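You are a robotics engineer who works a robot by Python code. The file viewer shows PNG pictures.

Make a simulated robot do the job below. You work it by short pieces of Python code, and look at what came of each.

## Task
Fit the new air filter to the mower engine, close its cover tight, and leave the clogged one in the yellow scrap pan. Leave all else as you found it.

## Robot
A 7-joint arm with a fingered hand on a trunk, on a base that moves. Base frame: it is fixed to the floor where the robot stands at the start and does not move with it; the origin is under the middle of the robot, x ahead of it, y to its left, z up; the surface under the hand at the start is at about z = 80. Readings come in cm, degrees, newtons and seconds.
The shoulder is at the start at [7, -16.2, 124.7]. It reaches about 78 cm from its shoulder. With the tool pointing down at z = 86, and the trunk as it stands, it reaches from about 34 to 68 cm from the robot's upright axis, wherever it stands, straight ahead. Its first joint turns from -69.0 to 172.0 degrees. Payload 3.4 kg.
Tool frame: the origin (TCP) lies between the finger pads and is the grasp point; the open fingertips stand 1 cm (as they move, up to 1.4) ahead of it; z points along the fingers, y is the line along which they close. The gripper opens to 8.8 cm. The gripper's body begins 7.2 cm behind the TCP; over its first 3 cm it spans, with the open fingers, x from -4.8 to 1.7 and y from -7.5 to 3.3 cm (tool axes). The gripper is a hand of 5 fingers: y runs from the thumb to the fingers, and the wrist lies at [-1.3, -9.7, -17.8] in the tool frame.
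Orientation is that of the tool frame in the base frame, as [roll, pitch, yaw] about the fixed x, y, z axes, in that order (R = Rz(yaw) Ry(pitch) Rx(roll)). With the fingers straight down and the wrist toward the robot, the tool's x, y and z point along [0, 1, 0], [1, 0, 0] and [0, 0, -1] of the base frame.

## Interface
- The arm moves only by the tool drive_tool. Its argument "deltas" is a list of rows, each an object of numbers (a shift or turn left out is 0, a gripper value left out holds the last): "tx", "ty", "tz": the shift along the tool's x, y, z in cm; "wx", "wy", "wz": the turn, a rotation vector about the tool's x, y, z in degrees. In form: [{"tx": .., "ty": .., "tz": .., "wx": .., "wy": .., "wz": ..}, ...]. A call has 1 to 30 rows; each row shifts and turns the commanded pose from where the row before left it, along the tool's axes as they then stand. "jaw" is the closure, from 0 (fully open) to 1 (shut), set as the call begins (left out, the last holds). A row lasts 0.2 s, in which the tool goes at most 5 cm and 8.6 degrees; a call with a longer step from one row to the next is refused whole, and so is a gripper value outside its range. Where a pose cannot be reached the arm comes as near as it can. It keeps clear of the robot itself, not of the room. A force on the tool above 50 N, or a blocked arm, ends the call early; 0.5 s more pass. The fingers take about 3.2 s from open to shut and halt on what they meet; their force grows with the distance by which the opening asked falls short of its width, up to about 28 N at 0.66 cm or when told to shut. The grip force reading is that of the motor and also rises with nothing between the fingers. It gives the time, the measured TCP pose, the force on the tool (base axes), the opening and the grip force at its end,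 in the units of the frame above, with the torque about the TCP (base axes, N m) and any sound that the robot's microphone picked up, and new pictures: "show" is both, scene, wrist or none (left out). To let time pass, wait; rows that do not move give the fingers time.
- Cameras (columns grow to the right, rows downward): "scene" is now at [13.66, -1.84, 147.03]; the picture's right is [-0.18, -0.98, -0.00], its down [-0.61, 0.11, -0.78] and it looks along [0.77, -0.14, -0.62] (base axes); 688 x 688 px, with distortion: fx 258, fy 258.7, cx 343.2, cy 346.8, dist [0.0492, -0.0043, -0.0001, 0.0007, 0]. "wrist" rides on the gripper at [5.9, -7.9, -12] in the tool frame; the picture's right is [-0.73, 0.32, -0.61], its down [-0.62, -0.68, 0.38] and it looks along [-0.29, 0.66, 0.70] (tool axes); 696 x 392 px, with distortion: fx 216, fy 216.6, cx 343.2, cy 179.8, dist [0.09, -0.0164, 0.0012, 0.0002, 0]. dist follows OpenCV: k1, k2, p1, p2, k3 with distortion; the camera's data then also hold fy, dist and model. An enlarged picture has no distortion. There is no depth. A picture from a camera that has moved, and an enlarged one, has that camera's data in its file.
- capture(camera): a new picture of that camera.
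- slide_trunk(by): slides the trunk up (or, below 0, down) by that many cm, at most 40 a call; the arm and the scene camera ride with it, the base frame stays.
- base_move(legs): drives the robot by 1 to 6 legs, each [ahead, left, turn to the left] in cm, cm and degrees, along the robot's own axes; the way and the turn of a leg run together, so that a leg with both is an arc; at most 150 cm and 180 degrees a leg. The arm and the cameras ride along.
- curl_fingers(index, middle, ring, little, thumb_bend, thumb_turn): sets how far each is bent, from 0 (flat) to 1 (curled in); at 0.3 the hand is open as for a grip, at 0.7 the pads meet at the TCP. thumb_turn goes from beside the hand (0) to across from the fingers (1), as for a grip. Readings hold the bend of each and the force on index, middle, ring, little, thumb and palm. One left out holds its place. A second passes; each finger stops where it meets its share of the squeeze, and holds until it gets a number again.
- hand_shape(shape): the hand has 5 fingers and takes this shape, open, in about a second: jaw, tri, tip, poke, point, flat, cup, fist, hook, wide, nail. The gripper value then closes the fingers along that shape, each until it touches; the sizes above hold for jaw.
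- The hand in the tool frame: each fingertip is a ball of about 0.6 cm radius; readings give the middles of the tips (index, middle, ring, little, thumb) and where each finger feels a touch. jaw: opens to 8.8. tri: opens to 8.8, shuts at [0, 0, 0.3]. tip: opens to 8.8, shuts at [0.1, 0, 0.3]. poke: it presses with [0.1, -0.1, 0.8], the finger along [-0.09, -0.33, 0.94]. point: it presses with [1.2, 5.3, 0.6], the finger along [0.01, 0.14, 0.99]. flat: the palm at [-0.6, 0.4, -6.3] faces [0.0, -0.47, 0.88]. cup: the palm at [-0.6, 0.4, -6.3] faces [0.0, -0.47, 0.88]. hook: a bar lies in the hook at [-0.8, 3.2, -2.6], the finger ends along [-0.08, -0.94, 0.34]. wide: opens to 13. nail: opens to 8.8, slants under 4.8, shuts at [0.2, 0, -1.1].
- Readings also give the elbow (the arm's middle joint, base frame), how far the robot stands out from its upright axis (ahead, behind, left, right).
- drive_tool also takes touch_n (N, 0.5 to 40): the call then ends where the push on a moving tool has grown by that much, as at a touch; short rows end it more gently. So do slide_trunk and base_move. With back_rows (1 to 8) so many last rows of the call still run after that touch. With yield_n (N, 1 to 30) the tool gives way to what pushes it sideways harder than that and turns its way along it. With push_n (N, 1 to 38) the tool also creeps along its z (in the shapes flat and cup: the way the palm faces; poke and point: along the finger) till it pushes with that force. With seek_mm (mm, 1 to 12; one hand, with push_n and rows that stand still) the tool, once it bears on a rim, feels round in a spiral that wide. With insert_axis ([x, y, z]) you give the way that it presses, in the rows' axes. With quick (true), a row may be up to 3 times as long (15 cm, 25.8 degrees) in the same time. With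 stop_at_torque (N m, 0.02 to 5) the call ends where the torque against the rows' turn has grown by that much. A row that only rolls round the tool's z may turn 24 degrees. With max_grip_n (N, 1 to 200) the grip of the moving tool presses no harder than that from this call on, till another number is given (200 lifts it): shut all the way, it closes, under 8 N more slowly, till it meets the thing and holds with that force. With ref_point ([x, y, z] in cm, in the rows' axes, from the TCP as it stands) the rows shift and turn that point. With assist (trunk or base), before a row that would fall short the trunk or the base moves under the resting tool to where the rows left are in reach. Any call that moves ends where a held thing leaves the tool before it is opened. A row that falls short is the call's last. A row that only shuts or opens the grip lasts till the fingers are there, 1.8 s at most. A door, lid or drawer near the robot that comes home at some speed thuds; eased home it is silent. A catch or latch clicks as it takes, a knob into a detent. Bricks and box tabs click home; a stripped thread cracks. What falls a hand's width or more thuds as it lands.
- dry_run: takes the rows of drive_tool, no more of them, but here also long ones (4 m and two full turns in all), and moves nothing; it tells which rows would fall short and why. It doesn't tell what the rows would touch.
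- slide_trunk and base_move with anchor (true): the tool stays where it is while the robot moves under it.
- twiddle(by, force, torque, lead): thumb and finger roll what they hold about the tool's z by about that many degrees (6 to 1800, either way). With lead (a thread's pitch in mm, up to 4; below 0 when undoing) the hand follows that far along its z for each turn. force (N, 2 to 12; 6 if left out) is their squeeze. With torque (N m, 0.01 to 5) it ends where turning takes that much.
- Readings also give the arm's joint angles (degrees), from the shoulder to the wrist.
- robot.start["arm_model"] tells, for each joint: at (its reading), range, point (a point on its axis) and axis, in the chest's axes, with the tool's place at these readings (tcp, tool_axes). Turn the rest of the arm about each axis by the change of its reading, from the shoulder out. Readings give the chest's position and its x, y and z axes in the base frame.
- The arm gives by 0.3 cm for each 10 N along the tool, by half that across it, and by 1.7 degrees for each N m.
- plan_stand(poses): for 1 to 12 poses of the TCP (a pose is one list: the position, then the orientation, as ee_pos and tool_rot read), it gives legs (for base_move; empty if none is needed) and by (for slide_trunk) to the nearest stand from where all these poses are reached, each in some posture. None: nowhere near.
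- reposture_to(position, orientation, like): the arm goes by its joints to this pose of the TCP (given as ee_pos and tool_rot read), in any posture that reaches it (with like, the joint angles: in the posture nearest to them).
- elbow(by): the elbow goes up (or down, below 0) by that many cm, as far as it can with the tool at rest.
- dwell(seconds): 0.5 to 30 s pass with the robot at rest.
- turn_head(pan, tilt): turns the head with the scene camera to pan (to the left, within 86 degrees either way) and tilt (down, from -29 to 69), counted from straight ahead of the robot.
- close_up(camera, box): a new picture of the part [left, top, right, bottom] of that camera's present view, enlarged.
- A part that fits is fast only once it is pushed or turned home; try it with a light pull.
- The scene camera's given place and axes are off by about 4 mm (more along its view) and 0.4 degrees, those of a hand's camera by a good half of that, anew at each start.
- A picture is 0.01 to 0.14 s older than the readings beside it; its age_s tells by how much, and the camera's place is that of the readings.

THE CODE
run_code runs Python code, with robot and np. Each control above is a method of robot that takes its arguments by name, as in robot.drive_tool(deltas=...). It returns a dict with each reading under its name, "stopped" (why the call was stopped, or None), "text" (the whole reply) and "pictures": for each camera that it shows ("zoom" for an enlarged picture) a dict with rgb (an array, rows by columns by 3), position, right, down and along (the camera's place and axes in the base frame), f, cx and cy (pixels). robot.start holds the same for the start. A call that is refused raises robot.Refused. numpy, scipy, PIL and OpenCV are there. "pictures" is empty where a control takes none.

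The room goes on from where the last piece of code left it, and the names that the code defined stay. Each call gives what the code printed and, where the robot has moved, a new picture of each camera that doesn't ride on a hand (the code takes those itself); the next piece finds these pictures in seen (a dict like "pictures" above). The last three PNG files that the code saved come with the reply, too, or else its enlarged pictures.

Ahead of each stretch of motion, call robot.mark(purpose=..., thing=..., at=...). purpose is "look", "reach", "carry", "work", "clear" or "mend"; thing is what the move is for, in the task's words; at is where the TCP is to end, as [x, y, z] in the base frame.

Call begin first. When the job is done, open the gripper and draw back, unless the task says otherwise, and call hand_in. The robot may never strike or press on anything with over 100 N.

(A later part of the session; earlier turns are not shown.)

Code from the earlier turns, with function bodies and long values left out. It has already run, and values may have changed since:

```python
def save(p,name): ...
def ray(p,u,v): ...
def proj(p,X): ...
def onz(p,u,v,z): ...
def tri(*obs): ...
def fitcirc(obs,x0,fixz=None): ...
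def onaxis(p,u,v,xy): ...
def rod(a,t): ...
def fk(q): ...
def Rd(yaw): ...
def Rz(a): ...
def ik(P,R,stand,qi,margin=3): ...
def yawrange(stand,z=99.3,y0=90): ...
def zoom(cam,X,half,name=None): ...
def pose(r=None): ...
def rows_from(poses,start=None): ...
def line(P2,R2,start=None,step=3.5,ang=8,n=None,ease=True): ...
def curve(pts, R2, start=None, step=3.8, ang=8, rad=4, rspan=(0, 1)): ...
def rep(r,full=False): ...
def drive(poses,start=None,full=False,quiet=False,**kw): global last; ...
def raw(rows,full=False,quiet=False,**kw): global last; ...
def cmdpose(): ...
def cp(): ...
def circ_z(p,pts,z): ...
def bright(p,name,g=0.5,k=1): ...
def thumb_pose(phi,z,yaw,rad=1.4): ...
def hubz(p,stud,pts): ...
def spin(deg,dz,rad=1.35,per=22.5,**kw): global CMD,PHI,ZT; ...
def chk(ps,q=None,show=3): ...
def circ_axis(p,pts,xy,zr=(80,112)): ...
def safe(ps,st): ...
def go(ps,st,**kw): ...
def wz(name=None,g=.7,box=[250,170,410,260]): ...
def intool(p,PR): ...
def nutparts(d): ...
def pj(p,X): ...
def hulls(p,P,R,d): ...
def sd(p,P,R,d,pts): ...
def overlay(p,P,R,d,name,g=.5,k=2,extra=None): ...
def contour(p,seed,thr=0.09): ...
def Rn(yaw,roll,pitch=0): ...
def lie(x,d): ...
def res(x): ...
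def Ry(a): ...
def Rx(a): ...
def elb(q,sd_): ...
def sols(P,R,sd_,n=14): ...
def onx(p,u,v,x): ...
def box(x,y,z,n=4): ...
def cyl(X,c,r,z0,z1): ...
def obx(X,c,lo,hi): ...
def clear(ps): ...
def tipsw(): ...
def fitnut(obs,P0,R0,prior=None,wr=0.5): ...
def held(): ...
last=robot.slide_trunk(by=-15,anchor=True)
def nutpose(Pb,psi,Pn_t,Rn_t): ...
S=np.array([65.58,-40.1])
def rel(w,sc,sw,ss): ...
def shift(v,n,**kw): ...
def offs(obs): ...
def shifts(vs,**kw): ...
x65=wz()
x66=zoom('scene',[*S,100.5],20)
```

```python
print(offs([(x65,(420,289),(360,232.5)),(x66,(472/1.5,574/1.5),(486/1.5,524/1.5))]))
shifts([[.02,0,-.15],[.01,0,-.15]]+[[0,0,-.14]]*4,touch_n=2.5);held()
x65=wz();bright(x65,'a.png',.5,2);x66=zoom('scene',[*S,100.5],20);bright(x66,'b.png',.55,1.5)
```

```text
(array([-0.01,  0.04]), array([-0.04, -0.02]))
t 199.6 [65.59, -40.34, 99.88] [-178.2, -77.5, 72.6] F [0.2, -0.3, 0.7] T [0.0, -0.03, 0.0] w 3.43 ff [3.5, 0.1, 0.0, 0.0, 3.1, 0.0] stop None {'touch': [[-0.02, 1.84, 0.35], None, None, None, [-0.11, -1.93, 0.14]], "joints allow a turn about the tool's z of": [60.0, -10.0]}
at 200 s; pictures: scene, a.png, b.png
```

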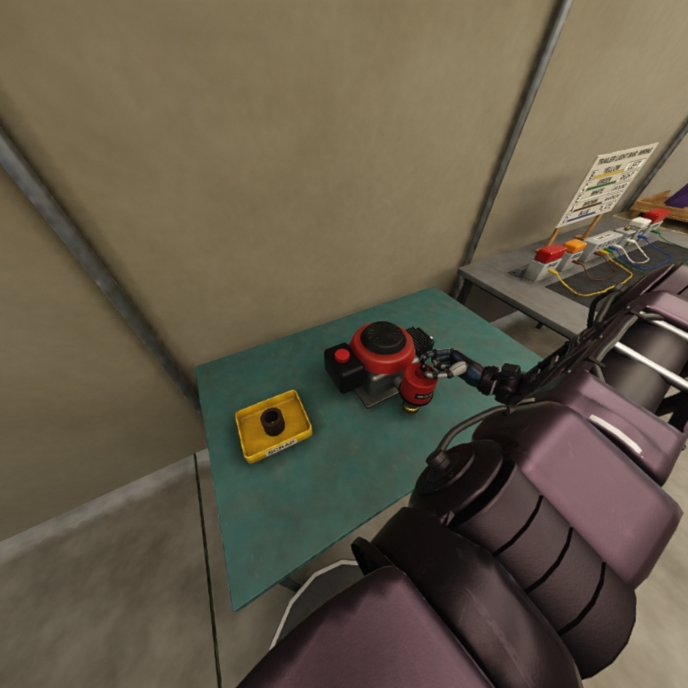

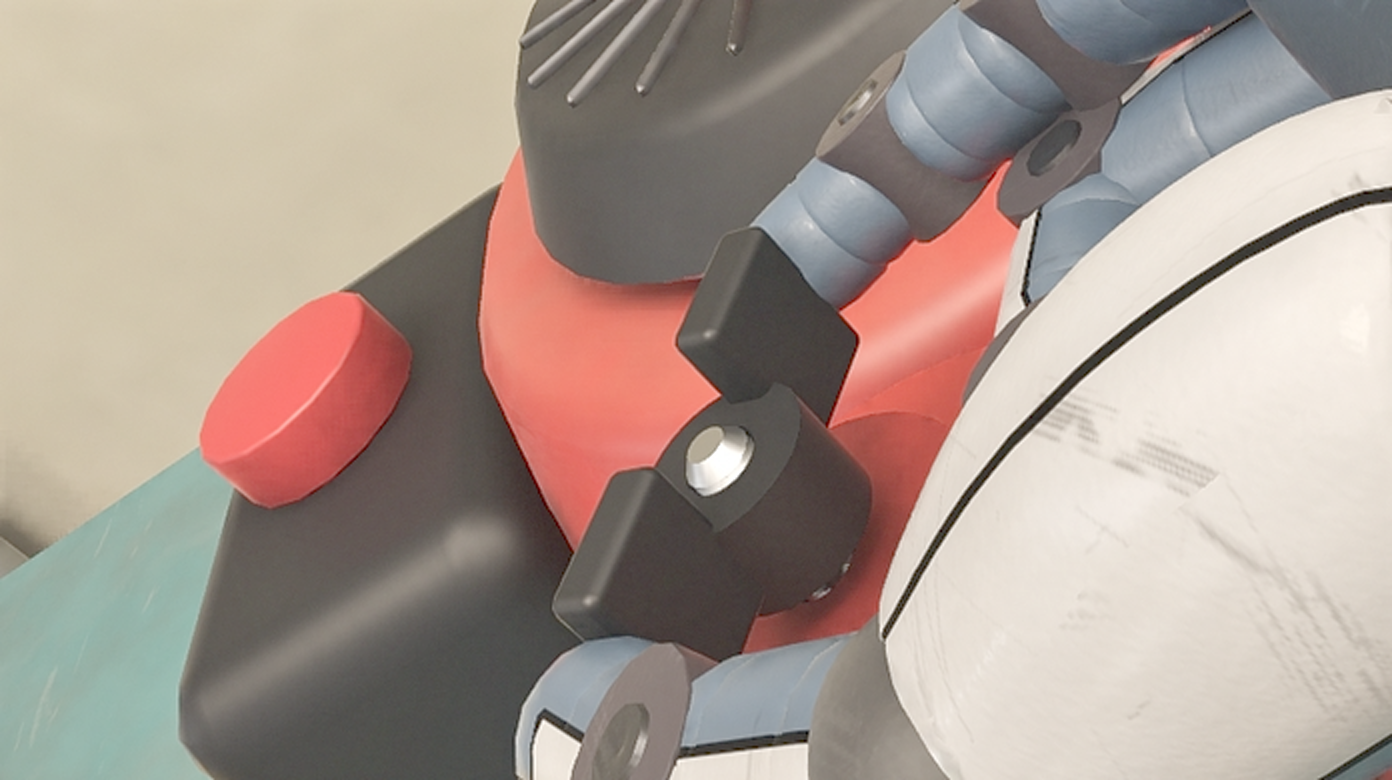

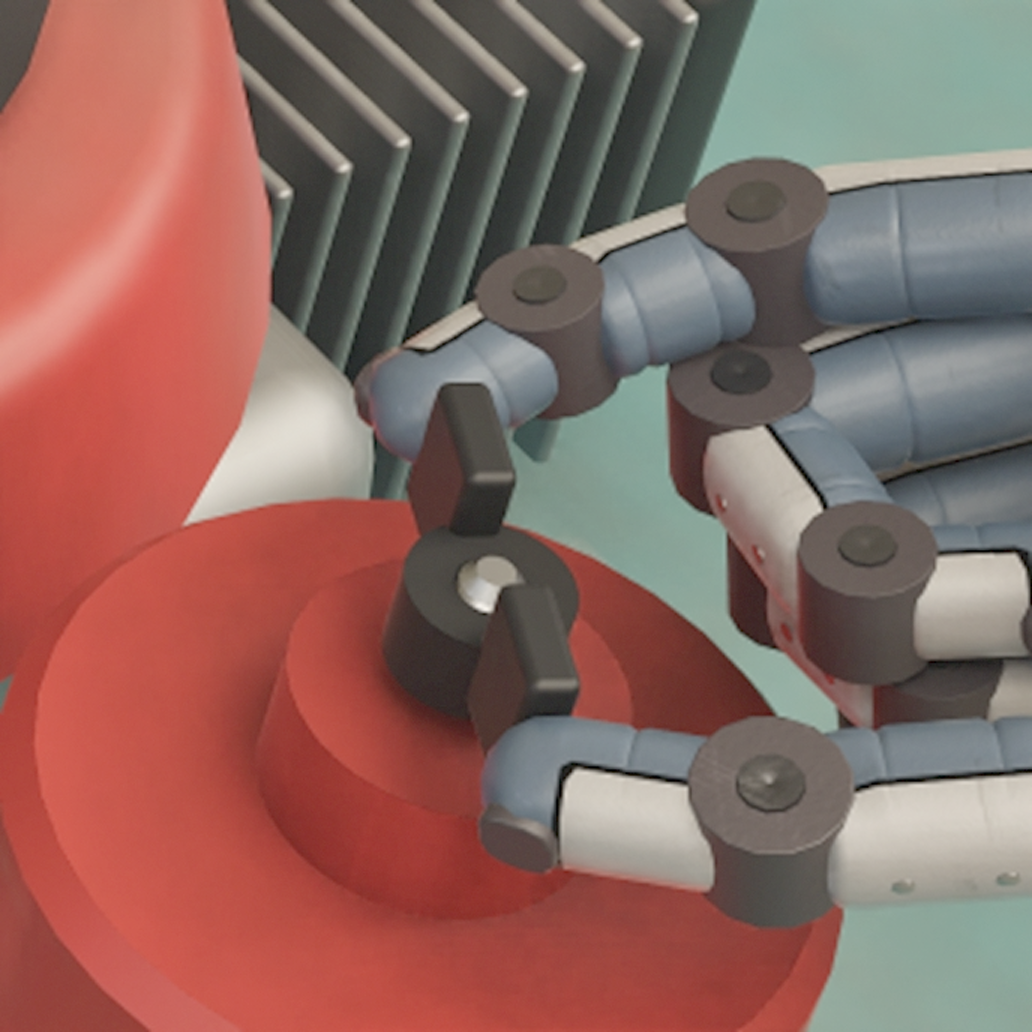

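```python
robot.mark(purpose='reach',thing='wing of the wing nut',at=[67,-40,100.4])
raw([{}]*2,jaw=0.4)
st=cp();qn=np.array(last['joint angles'])
S=np.array([65.58,-40.13]);TH=np.array([-0.03,-2.65,0.21]);YW=115;PHI=225;ZT=100.15
Pth,Rth=thumb_pose(PHI,ZT,YW,1.55)
ps=line(st[0]+[0,0,1.2],st[1],start=st,n=2,ease=False)
ps+=curve([[66,-40.2,103],[Pth[0],Pth[1],103.3]],Rth,start=ps[-1],ang=7.5)
clear(ps);go(ps,st);print(last['joint angles'])
last=robot.hand_shape(shape='tri')
st=cp();go(line(Pth,Rth,start=st,n=6),st,jaw=0.55,full=True)
x67=zoom('wrist',[*S,99.8],60);bright(x67,'a.png',.6);x68=zoom('scene',[*S,99.5],22,'b.png')
```

```text
t 200.9 [65.57, -40.34, 99.86] [-178.3, -77.5, 72.6] F [0.4, -0.2, -0.4] T [0.01, -0.02, -0.03] w 5.44 ff [0.0, 0.0, 0.0, 0.0, 0.0, 0.0] stop None {'mean force': [0.04, 0.25, 0.17], "joints allow a turn about the tool's z of": [60.0, -10.0]}
{'table': 16.4, 'tray': 5.9, 'cover': 0.2, 'boss': 1.2, 'carb': 7.6, 'shroud': 4.4, 'dome': 5.9, 'block': 8.2, 'tank': 13.1, 'pipe': 9.1}
t 204.6 [66.83, -40.21, 103.27] [179.9, -0.2, 115.2] F [0.0, 0.5, 0.1] T [0.01, 0.0, 0.03] w 5.44 ff [0.0, 0.0, 0.0, 0.1, 0.0, 0.1] stop None {"joints allow a turn about the tool's z of": [210.0, -360.0]}
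[10.0, 129.8, -64.6, 117.9, 45.4, 9.3, 62.0]
time: 207.3
ee_pos: [66.77, -40.07, 100.26]
tool_rot: [-179.8, 0.2, 115.0]
wrist_force: [-0.3, 0.0, -0.7]
ft_torque: [-0.03, -0.04, 0.01]
grip_width: 3.94
gripper_force: 0.1
bend: [0.52, 0.52, 0.95, 0.96, 0.52, 1.0]
finger forces: [0.1, 0.0, 0.0, 0.0, 0.1, 0.1]
fingertips: [[0.85, 2.67, 0.23], [-0.79, 2.49, 0.35], [-2.11, -0.61, -4.71], [-3.05, -0.75, -5.2], [-0.09, -2.62, 0.28]]
joint angles: [14.7, 123.7, -67.3, 117.4, 44.5, 3.9, 58.8]
elbow: [42.51, -47.51, 139.11]
joints allow a turn about the tool's z of: [80.0, -360.0]
at 207 s; pictures: scene, a.png, b.png
```

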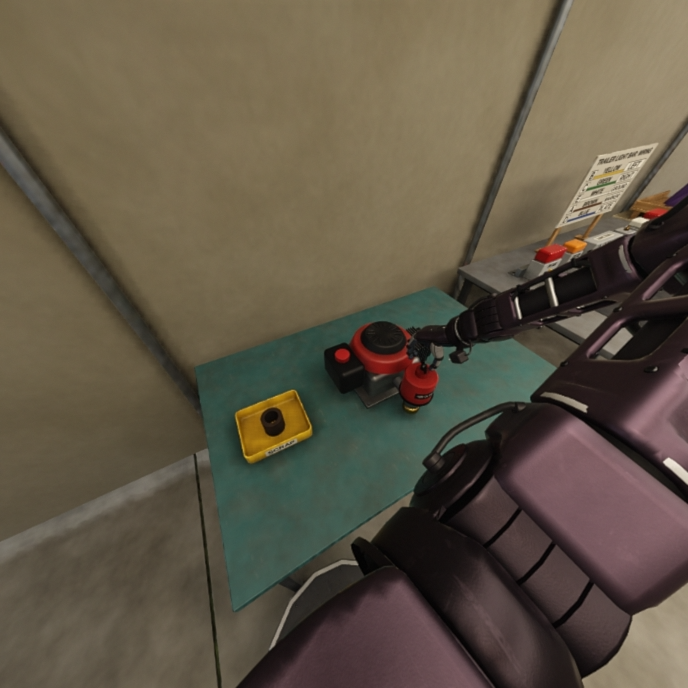

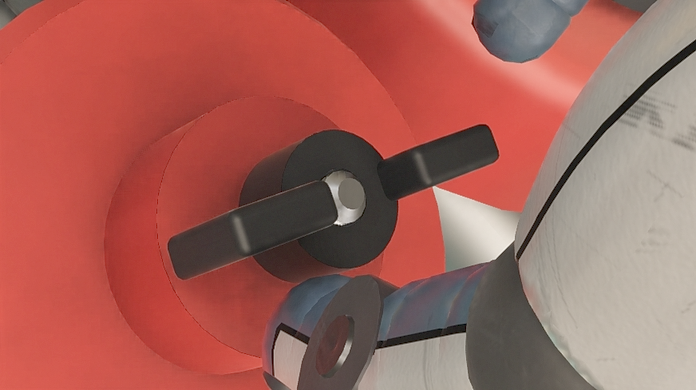

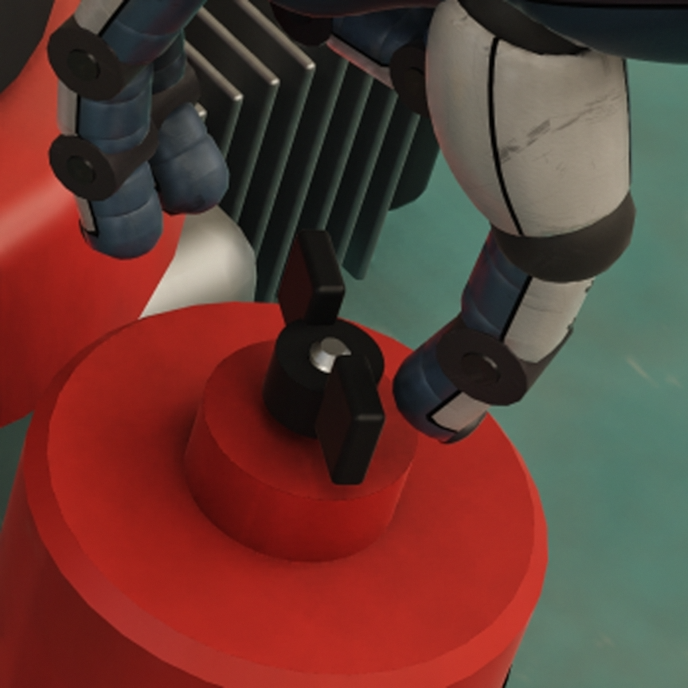

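```python
robot.mark(purpose='work',thing='wing nut: screw it down on the cover',at=[67,-40,100])
CMD=cp();ZT=100.1
safe([thumb_pose(PHI-380*k,ZT,YW,1.35) for k in np.linspace(0,1,18)[1:]],CMD)
spin(-380,-0.05,rad=1.38);print(last['joint angles'])
x67=zoom('wrist',[*S,99.8],60);bright(x67,'a.png',.6);x68=zoom('scene',[*S,99.5],22,'b.png')
```

```text
t 211.2 [66.86, -39.71, 100.42] [-179.9, 0.1, 115.2] F [0.8, -2.4, 0.6] T [0.0, 0.02, 0.06] w 4.24 ff [0.0, 0.0, 0.0, 0.0, 2.3, 0.0] stop None {'touch': [None, None, None, None, [0.41, -2.85, 0.15]], "joints allow a turn about the tool's z of": [80.0, -360.0]}
[-0.11, -3.02, 0.34] [None, None, None, None, [0.41, -2.85, 0.15]]
[14.4, 123.7, -66.4, 117.9, 46.0, 3.1, 57.7]
at 212 s; pictures: scene, a.png, b.png
```

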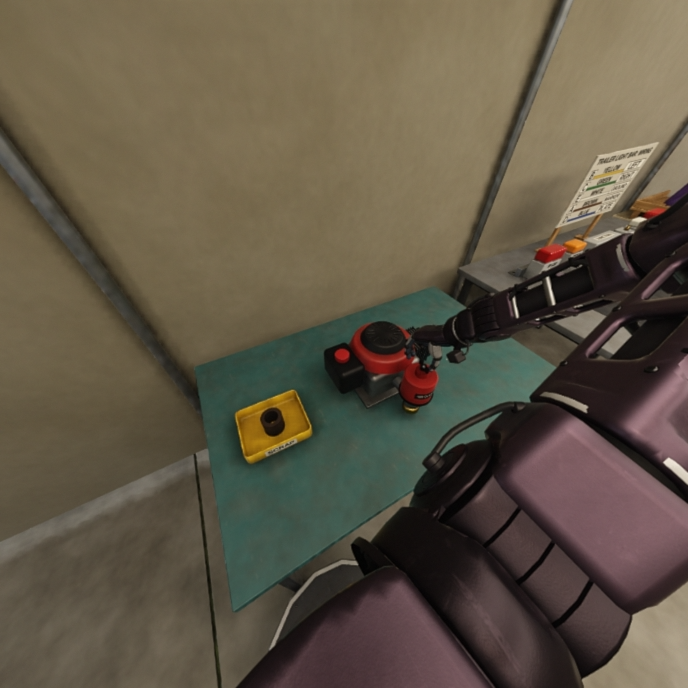

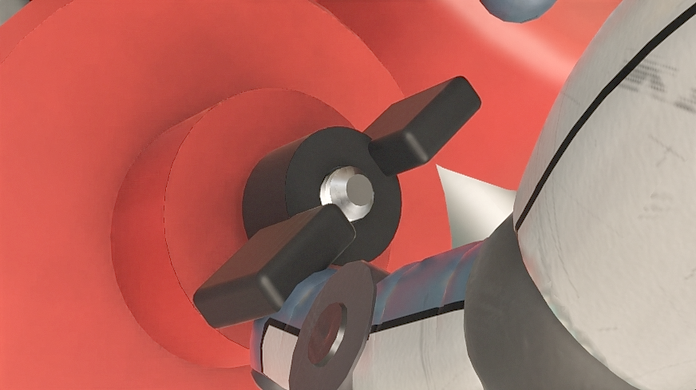

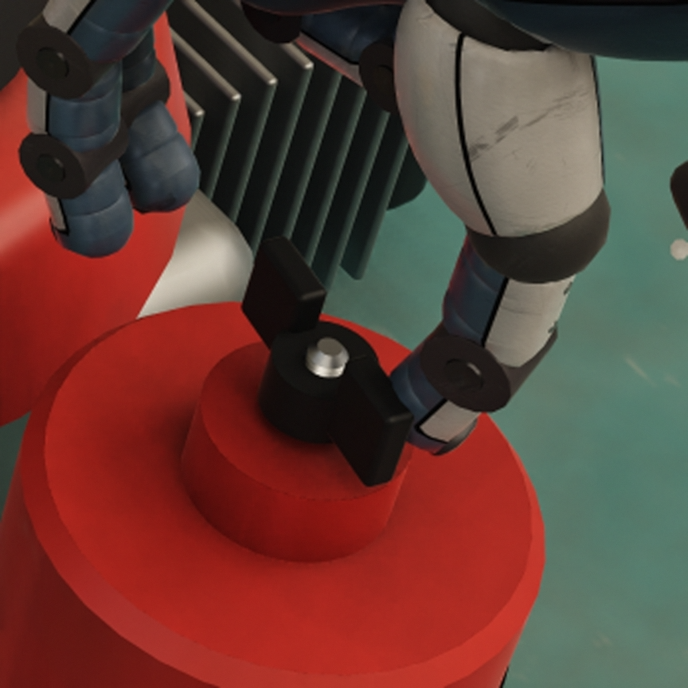

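```python
print(hubz(x67,(359,189),[(285,190),(291,155),(312,132),(340,126),(365,135),(400,190),(397,235),(378,259)]))
for i in range(2):
    CMD=cp();spin(-360,-0.1,rad=1.27)
    if not 1.2<last['finger forces'][4]<6 or last['stopped']: break
x67=zoom('wrist',[*S,99.8],60);bright(x67,'a.png',.6);x68=zoom('scene',[*S,99.5],22,'b.png')
```

```text
(array([ 65.66, -40.11, 100.  ]), np.float64(99.68), array([ 65.65, -40.13,   0.82,   0.02]))
t 215.3 [66.66, -39.64, 100.15] [-179.9, -0.1, 115.0] F [0.9, -1.9, 0.2] T [0.0, -0.01, 0.07] w 4.31 ff [0.1, 0.0, 0.0, 0.1, 2.1, 0.0] stop None {'touch': [None, None, None, None, [0.44, -2.77, 0.25]], "joints allow a turn about the tool's z of": [80.0, -360.0]}
[-0.11, -3.02, 0.34] [None, None, None, None, [0.44, -2.77, 0.25]]
t 219.2 [66.99, -39.6, 100.03] [-180.0, -0.1, 115.0] F [1.7, -1.8, -0.1] T [-0.01, 0.01, 0.07] w 4.17 ff [0.1, 0.0, 0.0, 0.1, 2.4, 0.0] stop None {'touch': [None, None, None, None, [0.4, -2.91, 0.13]], "joints allow a turn about the tool's z of": [70.0, -360.0]}
[-0.12, -2.94, 0.16] [None, None, None, None, [0.4, -2.91, 0.13]]
at 220 s; pictures: scene, a.png, b.png
```

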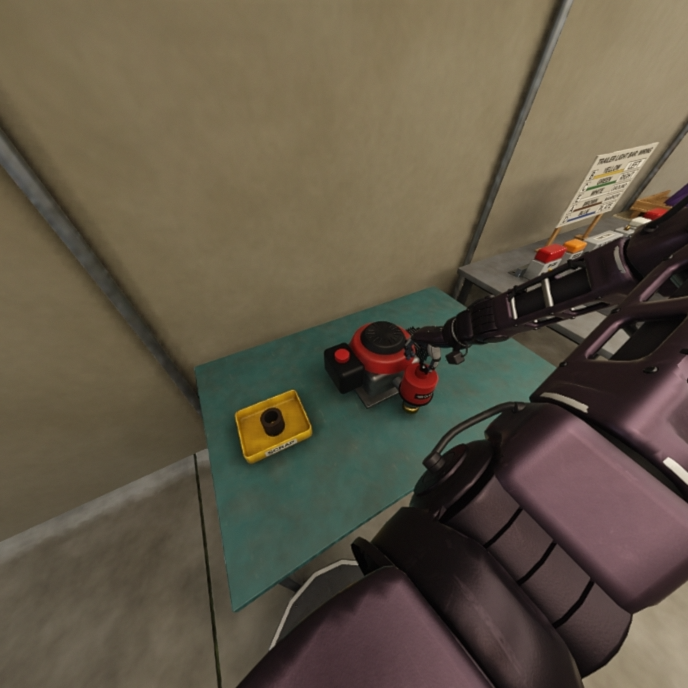

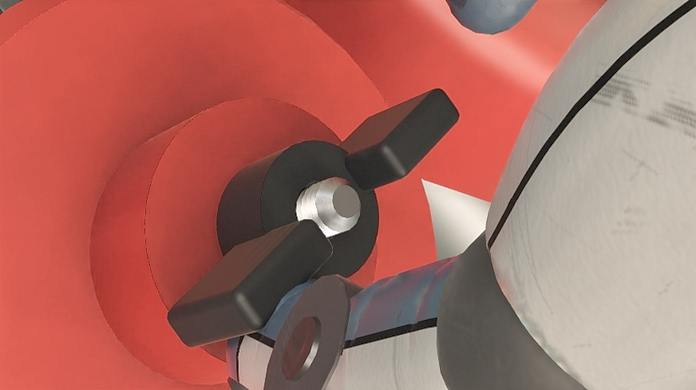

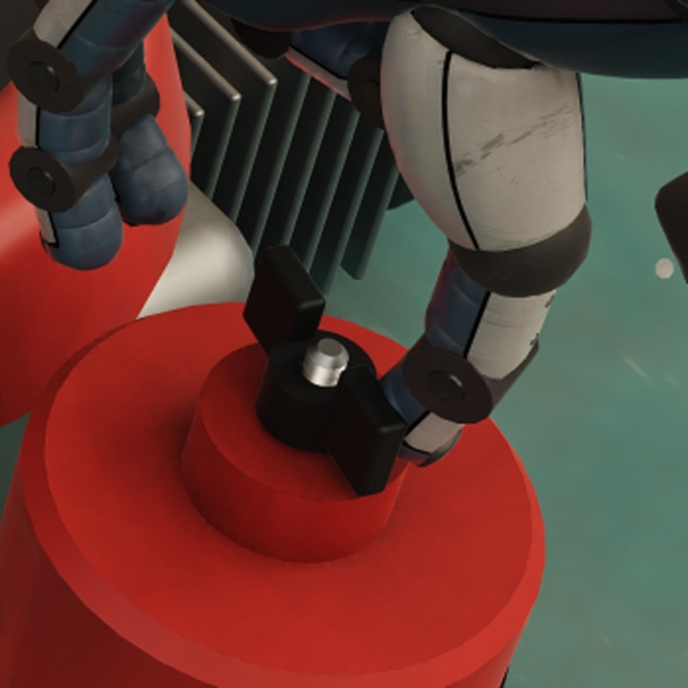

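```python
print(hubz(x67,(346,200),[(260,205),(267,170),(288,147),(316,140),(342,150),(378,203),(375,248),(353,273)]))
CMD=cp();spin(-315,-0.08,rad=1.27,touch_n=7)
for i in range(5):
    if last['stopped'] or last['finger forces'][4]>4.2 or np.linalg.norm(last['wrist_force'][:2])>5.5: break
    CMD=cp();spin(-68,-0.02,rad=1.27,per=17,touch_n=5)
print(PHI%360)
x67=zoom('wrist',[*S,99.8],60);bright(x67,'a.png',.6);x68=zoom('scene',[*S,99.5],22,'b.png')
```

```text
(array([ 65.44, -40.13, 100.  ]), np.float64(99.48), array([ 65.43, -40.14,   0.81,   0.02]))
t 223.3 [67.76, -40.28, 99.89] [-179.9, -0.1, 115.0] F [2.4, 0.6, 0.5] T [0.01, 0.01, 0.03] w 4.1 ff [0.0, 0.0, 0.0, 0.0, 2.0, 0.0] stop None {'touch': [None, None, None, None, [0.21, -3.29, -0.27]], "joints allow a turn about the tool's z of": [80.0, -360.0]}
[-0.39, -2.88, 0.15] [None, None, None, None, [0.21, -3.29, -0.27]]
t 224.9 [66.77, -39.26, 99.97] [-179.9, 0.0, 115.1] F [1.0, -3.6, -1.3] T [-0.01, 0.02, 0.07] w 4.06 ff [0.0, 0.0, 0.0, 0.0, 2.9, 0.0] stop None {'touch': [None, None, None, None, [0.32, -2.47, 0.16]], "joints allow a turn about the tool's z of": [70.0, -360.0]}
[-0.08, -2.8, 0.18] [None, None, None, None, [0.32, -2.47, 0.16]]
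t 226.5 [66.99, -38.43, 100.08] [-179.7, 0.3, 115.4] F [-3.2, -6.6, 1.5] T [-0.01, 0.05, 0.07] w 4.07 ff [0.0, 0.0, 0.0, 0.0, 6.7, 0.0] stop stopped in row 4: the force on the tool changed by as much as was asked; the commanded pose now lies on the row's line, as far along as the tool got {'touch': [None, None, None, None, [0.1, -2.38, 0.33]], "joints allow a turn about the tool's z of": [70.0, -360.0], 'stopped in row 4': "the force on the tool changed by as much as was asked; the commanded pose now lies on the row's line, as far along as the tool got"}
[0.06, -2.84, 0.32] [None, None, None, None, [0.1, -2.38, 0.33]]
114
at 227 s; pictures: scene, a.png, b.png
```

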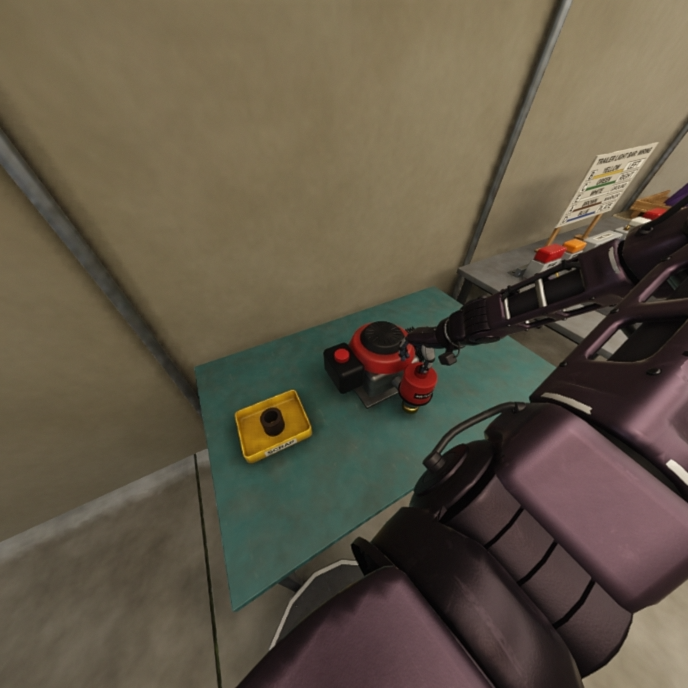

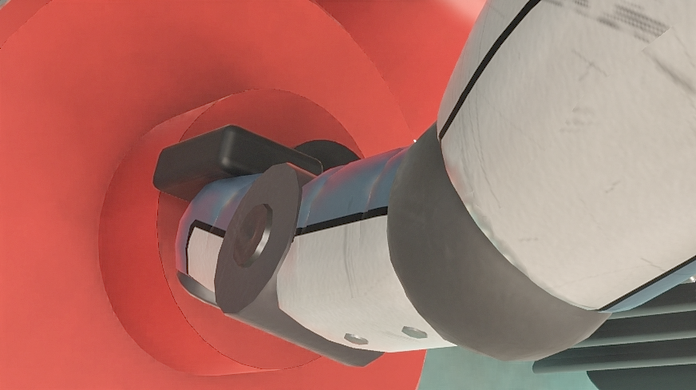

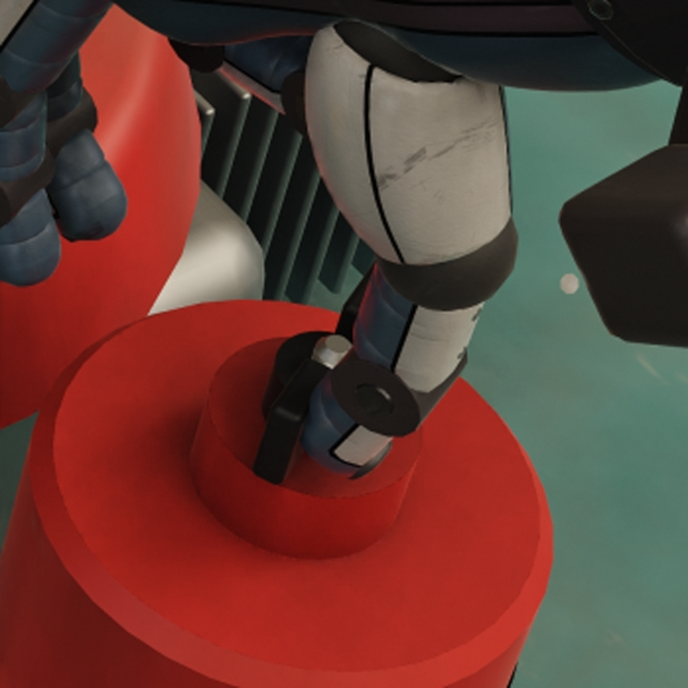

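```python
a=onz(x67,231,133,100.17);b=onz(x67,318,165,100.17);ang=np.degrees(np.arctan2(*(a-b)[1::-1]));ang2=np.degrees(np.arctan2(a[1]-S[1],a[0]-S[0]));print(a,b,ang,ang2)
a=onz(x68,283,408,100.17);b=onz(x68,333,345,100.0);ang3=np.degrees(np.arctan2(*(a-b)[1::-1]));print(ang3)
YN=float(np.mean([ang,ang2,ang3]))
st=cp();Pn=np.array([*S,99.4])+Rd(YN)@[0.08,0,0]
ps=line(Pn+[0,0,.4]+Rd(YN)@[0,0.5,0],Rd(YN),start=st,n=3);ps+=line(Pn,Rd(YN),start=ps[-1],n=2)
go(ps,st,jaw=0.68)
x69=zoom('wrist',[*S,99.5],60);bright(x69,'a.png',.6)
raw([{}]*5,jaw=1,max_grip_n=22,full=True)
x70=zoom('wrist',[*S,99.5],60);bright(x70,'b.png',.6);x71=zoom('scene',[*S,99.5],22,'c.png')
print(robot.dry_run(deltas=[{'wz':5}]*18)['text'].split('\n')[0])
```

```text
[ 64.51 -38.66 100.17] [ 65.24 -39.53 100.17] 129.6832008568513 126.02879778212646
126.22480844402374
t 228.3 [65.59, -40.07, 99.33] [179.9, -0.2, 127.4] F [0.8, 0.2, -0.6] T [0.01, 0.01, 0.0] w 2.74 ff [0.0, 0.0, 0.1, 0.0, 0.0, 0.0] stop None {"joints allow a turn about the tool's z of": [90.0, -360.0]}
time: 230.6
ee_pos: [65.3, -39.79, 99.44]
tool_rot: [179.9, -0.6, 127.4]
wrist_force: [-3.2, 1.8, 1.0]
mean force: [-1.3, 1.27, 0.68]
ft_torque: [0.11, -0.06, 0.06]
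grip_width: 1.07
gripper_force: 22.9
bend: [0.63, 0.69, 1.0, 1.0, 0.64, 1.0]
finger forces: [13.8, 8.7, 0.0, 0.1, 18.5, 0.1]
fingertips: [[0.51, 1.28, 0.39], [-0.83, 0.98, 0.1], [-2.09, -0.49, -5.41], [-3.0, -0.37, -5.89], [-0.06, -1.13, 0.2]]
touch: [[0.08, 1.4, 1.0], [-0.62, 0.64, 0.32], -, -, [-0.11, -0.74, 0.26]]
joint angles: [6.1, 123.9, -66.6, 113.7, 43.8, 17.4, 50.3]
elbow: [44.36, -46.51, 139.2]
joints allow a turn about the tool's z of: [90.0, -360.0]
every row is in reach
at 231 s; pictures: scene, a.png, b.png, c.png
```

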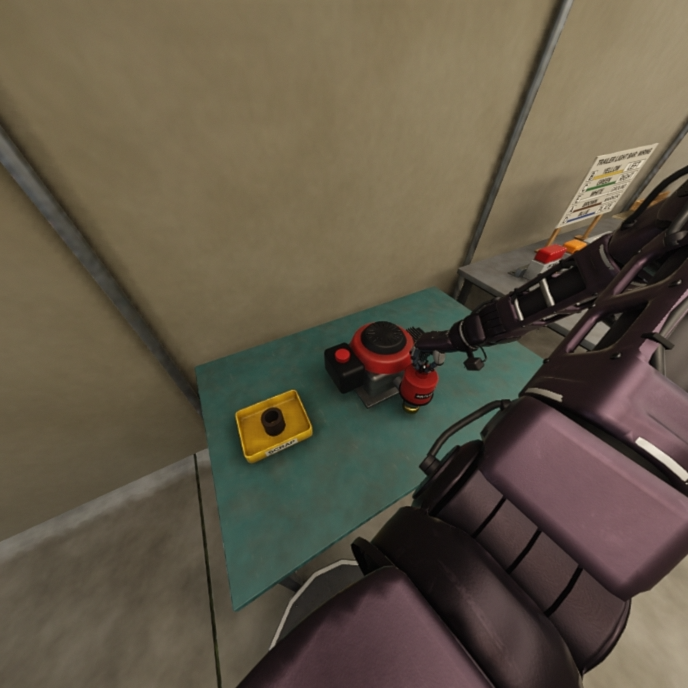

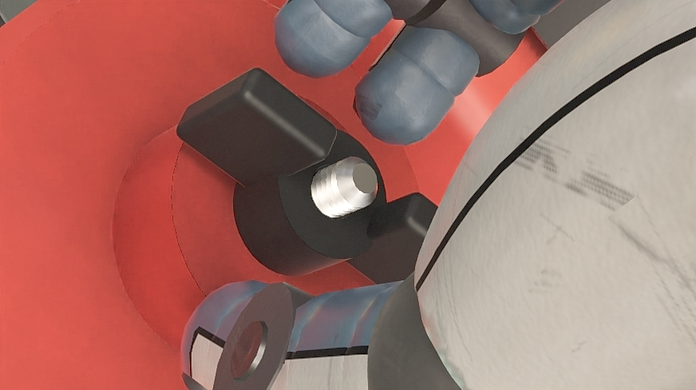

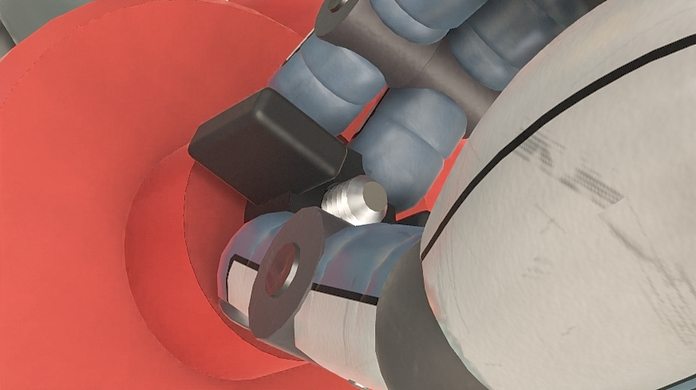

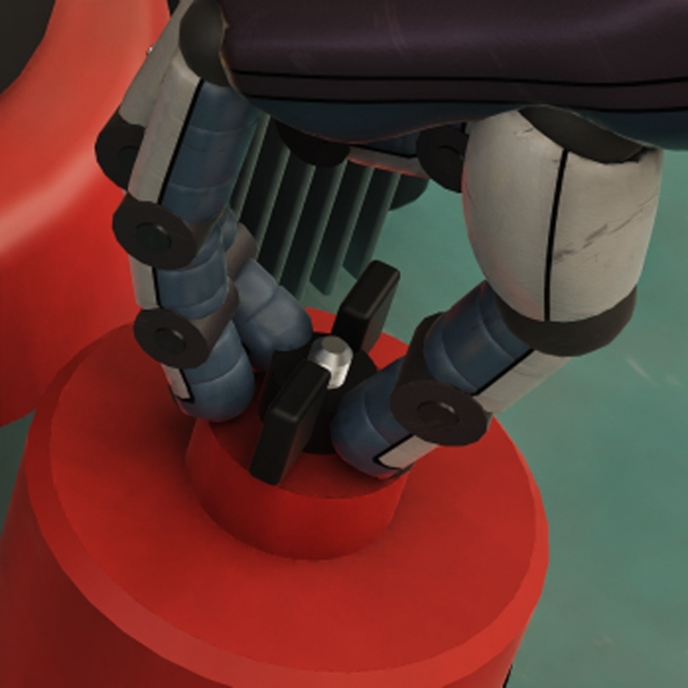

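```python
st=cp();Pn[2]=99.58
drive([st]+line(Pn,Rd(YN),start=st,n=2),start=st,jaw=0.79)
raw([{}]*4,jaw=1,max_grip_n=22,full=True)
x70=wz('b.png',.6);x71=zoom('scene',[*S,99.5],22,'c.png')
```

```text
t 232.2 [65.68, -39.96, 99.46] [-179.9, -0.4, 127.3] F [-1.1, 0.6, -0.3] T [-0.01, -0.01, 0.03] w 1.96 ff [0.1, 0.0, 0.0, 0.1, 0.0, 0.1] stop None {"joints allow a turn about the tool's z of": [90.0, -360.0]}
time: 234.1
ee_pos: [65.63, -39.92, 99.46]
tool_rot: [-179.9, -0.4, 127.3]
wrist_force: [-1.4, 1.0, 0.4]
mean force: [-0.89, 0.6, 0.22]
ft_torque: [0.02, -0.05, -0.04]
grip_width: 0.64
gripper_force: 18.3
bend: [0.7, 0.67, 1.0, 1.0, 0.65, 1.0]
finger forces: [6.9, 9.7, 0.0, 0.0, 14.0, 0.0]
fingertips: [[0.81, 0.61, 0.28], [-0.7, 0.88, 0.33], [-2.04, -0.6, -5.4], [-2.96, -0.57, -5.73], [0.07, -1.15, 0.19]]
touch: [[0.49, 0.41, 0.36], [-0.59, 0.61, 0.45], -, -, [-0.03, -0.76, 0.22]]
joint angles: [6.0, 124.2, -66.5, 113.8, 43.9, 17.2, 50.4]
elbow: [44.66, -46.34, 139.83]
joints allow a turn about the tool's z of: [90.0, -360.0]
at 234 s; pictures: scene, b.png, c.png
```

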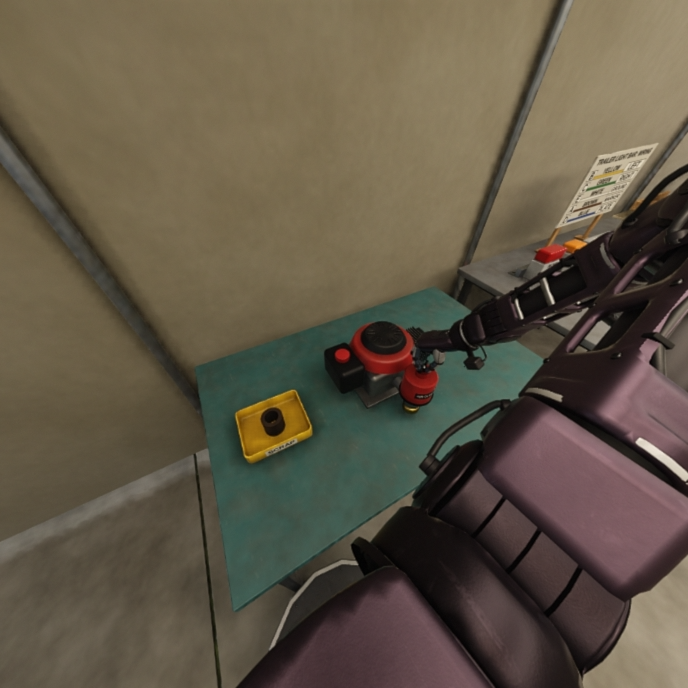

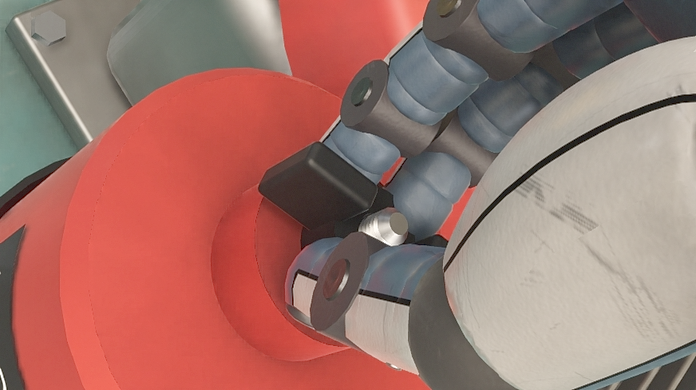

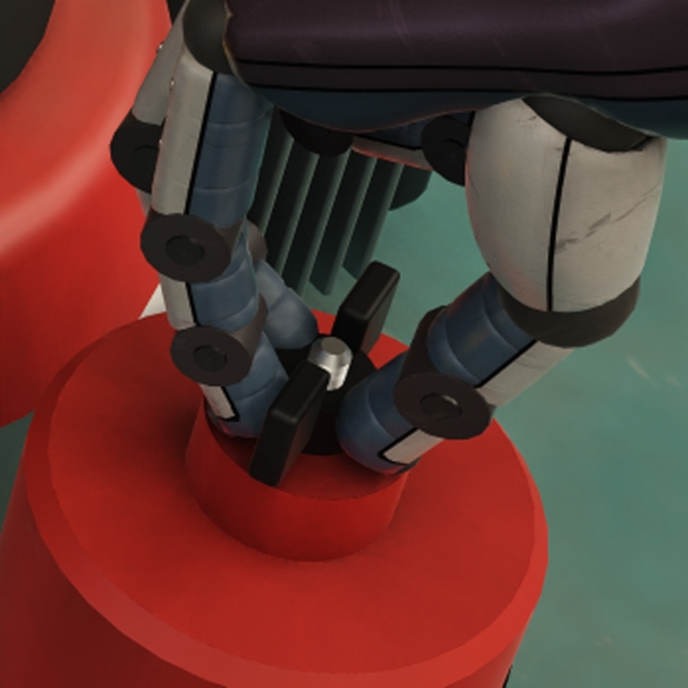

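```python
robot.mark(purpose='work',thing='wing nut: tighten it',at=[65.6,-40.05,99.5])
raw([{'wz':4}]*12,stop_at_torque=0.35,ref_point=[-0.1,-0.05,0],full=True)
x70=wz('b.png',.6);x71=zoom('scene',[*S,99.5],22,'c.png')
```

```text
time: 236.9
ee_pos: [65.52, -39.7, 99.45]
tool_rot: [-179.9, -0.4, 80.0]
wrist_force: [-3.4, 6.5, -2.1]
ft_torque: [0.01, -0.03, 0.15]
grip_width: 0.47
gripper_force: 22.3
bend: [0.71, 0.66, 1.0, 1.0, 0.65, 1.0]
finger forces: [19.4, 16.6, 0.1, 0.1, 20.6, 0.1]
fingertips: [[0.71, 0.32, 0.16], [-0.69, 1.09, 0.25], [-2.08, -0.39, -5.49], [-3.03, -0.4, -5.94], [-0.41, -1.08, 0.17]]
touch: [[0.43, 0.34, 0.17], [-0.6, 0.84, 0.37], -, -, [-0.33, -0.72, 0.19]]
joint angles: [56.2, 117.4, -87.1, 130.6, 40.2, -43.0, 79.9]
elbow: [37.01, -51.9, 130.72]
joints allow a turn about the tool's z of: [40.0, -30.0]
at 237 s; pictures: scene, b.png, c.png
```

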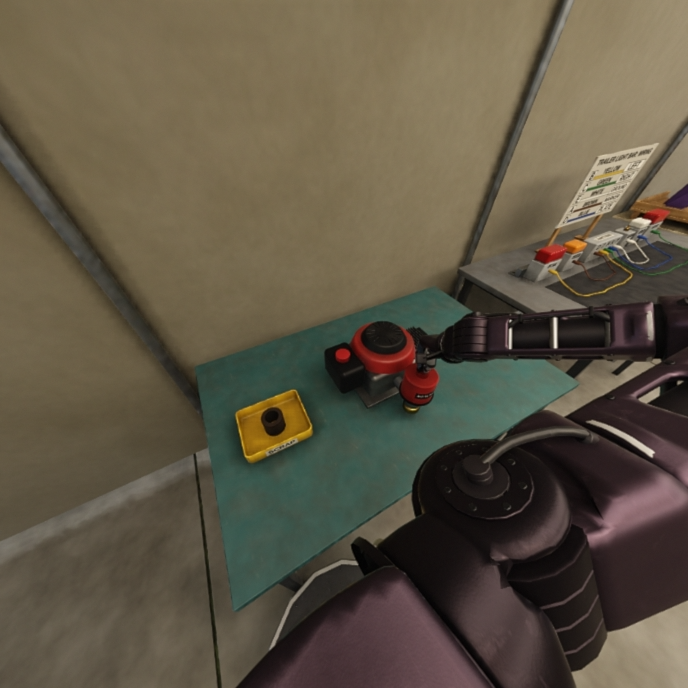

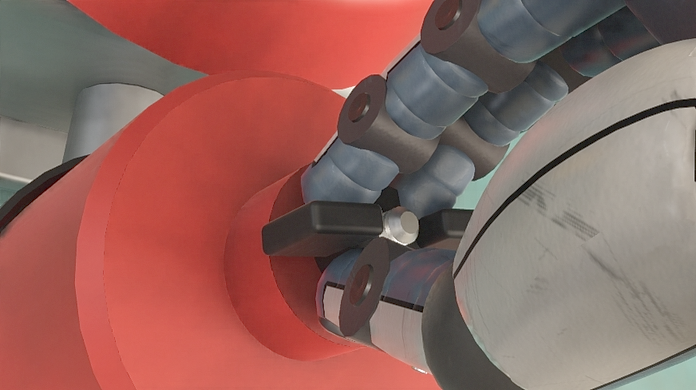

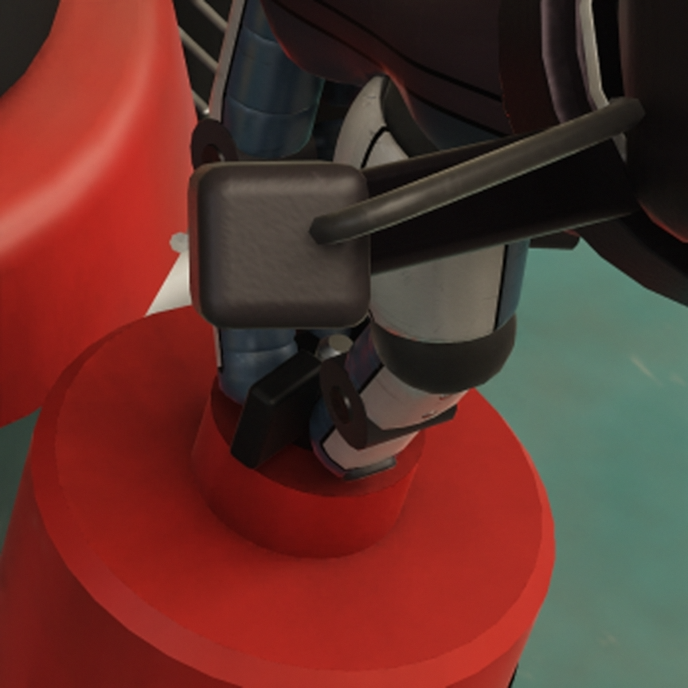

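```python
def wang(p,a,b):
    a=onz(p,*a,100.15);b=onz(p,*b,100.0);return round(float(np.degrees(np.arctan2(*(a-b)[1::-1]))),1),round(float(np.linalg.norm((a-b)[:2])),2)
print(wang(x70,(315,215),(408,223)),wang(x71,(259,396),(336,341)))
raw([{'wz':3}]*8,stop_at_torque=0.22,ref_point=[-0.25,-0.05,0],max_grip_n=27,full=True)
x70=wz('b.png',.6);x71=zoom('scene',[*S,99.5],22,'c.png')
```

```text
(112.6, 1.85) (114.2, 1.86)
time: 238.9
ee_pos: [65.71, -39.69, 99.4]
tool_rot: [179.9, -0.1, 56.0]
wrist_force: [-0.2, 7.1, -1.4]
ft_torque: [0.02, -0.01, 0.24]
grip_width: 0.46
gripper_force: 26.9
bend: [0.72, 0.66, 1.0, 1.0, 0.65, 1.0]
finger forces: [12.4, 21.2, 0.1, 0.0, 29.0, 0.0]
fingertips: [[0.73, 0.14, 0.23], [-0.81, 1.07, 0.26], [-2.08, -0.39, -5.49], [-3.03, -0.4, -5.94], [0.13, -0.81, 0.07]]
touch: [[0.44, 0.21, 0.21], [-0.75, 0.83, 0.41], -, -, [0.05, -0.62, 0.03]]
joint angles: [59.1, 110.8, -85.4, 133.7, 39.8, -67.6, 102.4]
elbow: [40.21, -51.91, 128.68]
joints allow a turn about the tool's z of: [20.0, -50.0]
at 239 s; pictures: scene, b.png, c.png
```

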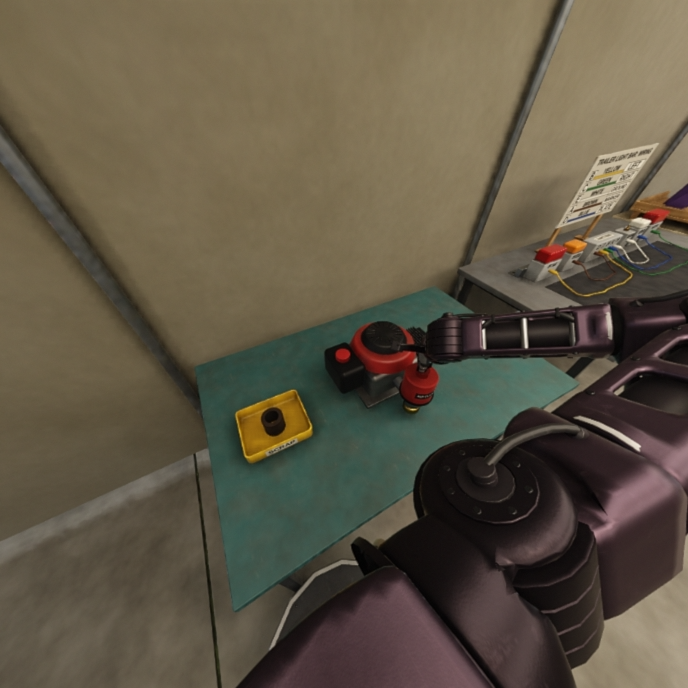

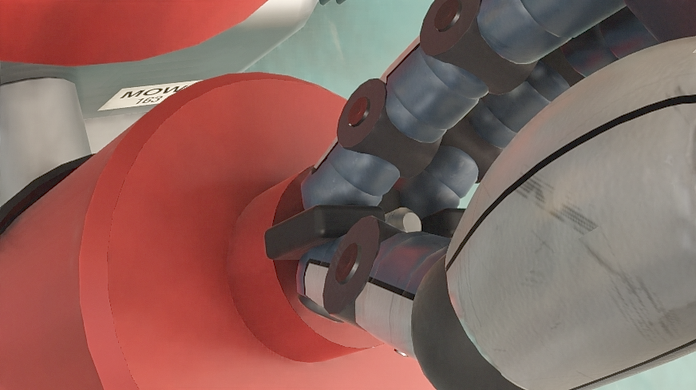

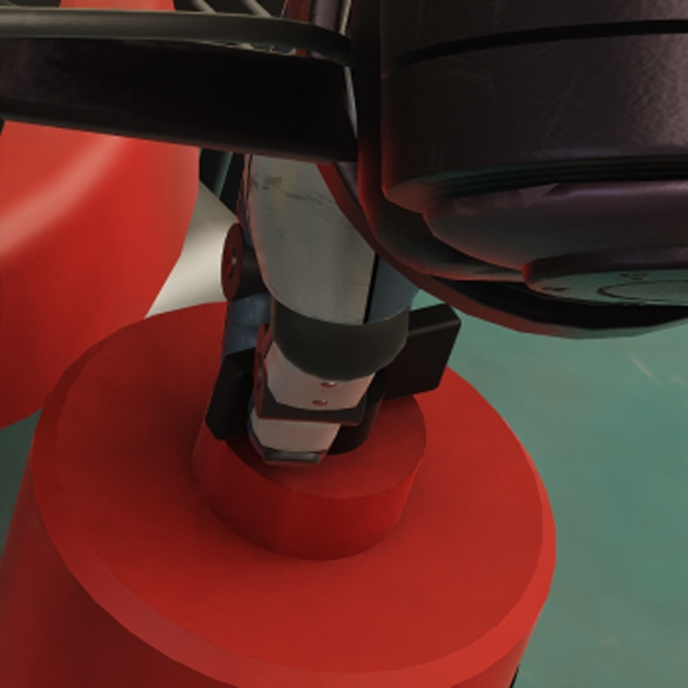

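```python
print(wang(x70,(316,218),(409,222)))
rows=[{'wz':3}]*8
print(robot.dry_run(deltas=rows*3)['text'].split('\n')[0])
raw(rows,stop_at_torque=0.25,ref_point=[-0.2,-0.05,0],full=True)
x70=wz('b.png',.6);x71=zoom('scene',[*S,99.5],22,'c.png')
```

```text
(90.6, 1.86)
every row is in reach
time: 240.9
ee_pos: [65.92, -39.67, 99.46]
tool_rot: [-179.9, 0.0, 32.0]
wrist_force: [3.0, 10.5, -0.1]
ft_torque: [-0.03, -0.03, 0.35]
grip_width: 0.46
gripper_force: 27.0
bend: [0.73, 0.64, 1.0, 1.0, 0.65, 1.0]
finger forces: [14.1, 25.4, 0.1, 0.0, 30.1, 0.1]
fingertips: [[0.62, -0.07, -0.06], [-0.65, 1.16, 0.36], [-2.08, -0.39, -5.49], [-3.03, -0.4, -5.94], [-0.35, -0.83, 0.09]]
touch: [[0.31, 0.08, 0.12], [-0.85, 0.95, 0.39], -, -, [-0.12, -0.74, 0.1]]
joint angles: [28.9, 105.6, -56.7, 131.0, 49.5, -80.9, 127.5]
elbow: [45.47, -49.67, 130.45]
joints allow a turn about the tool's z of: [0.0, -360.0]
at 241 s; pictures: scene, b.png, c.png
```

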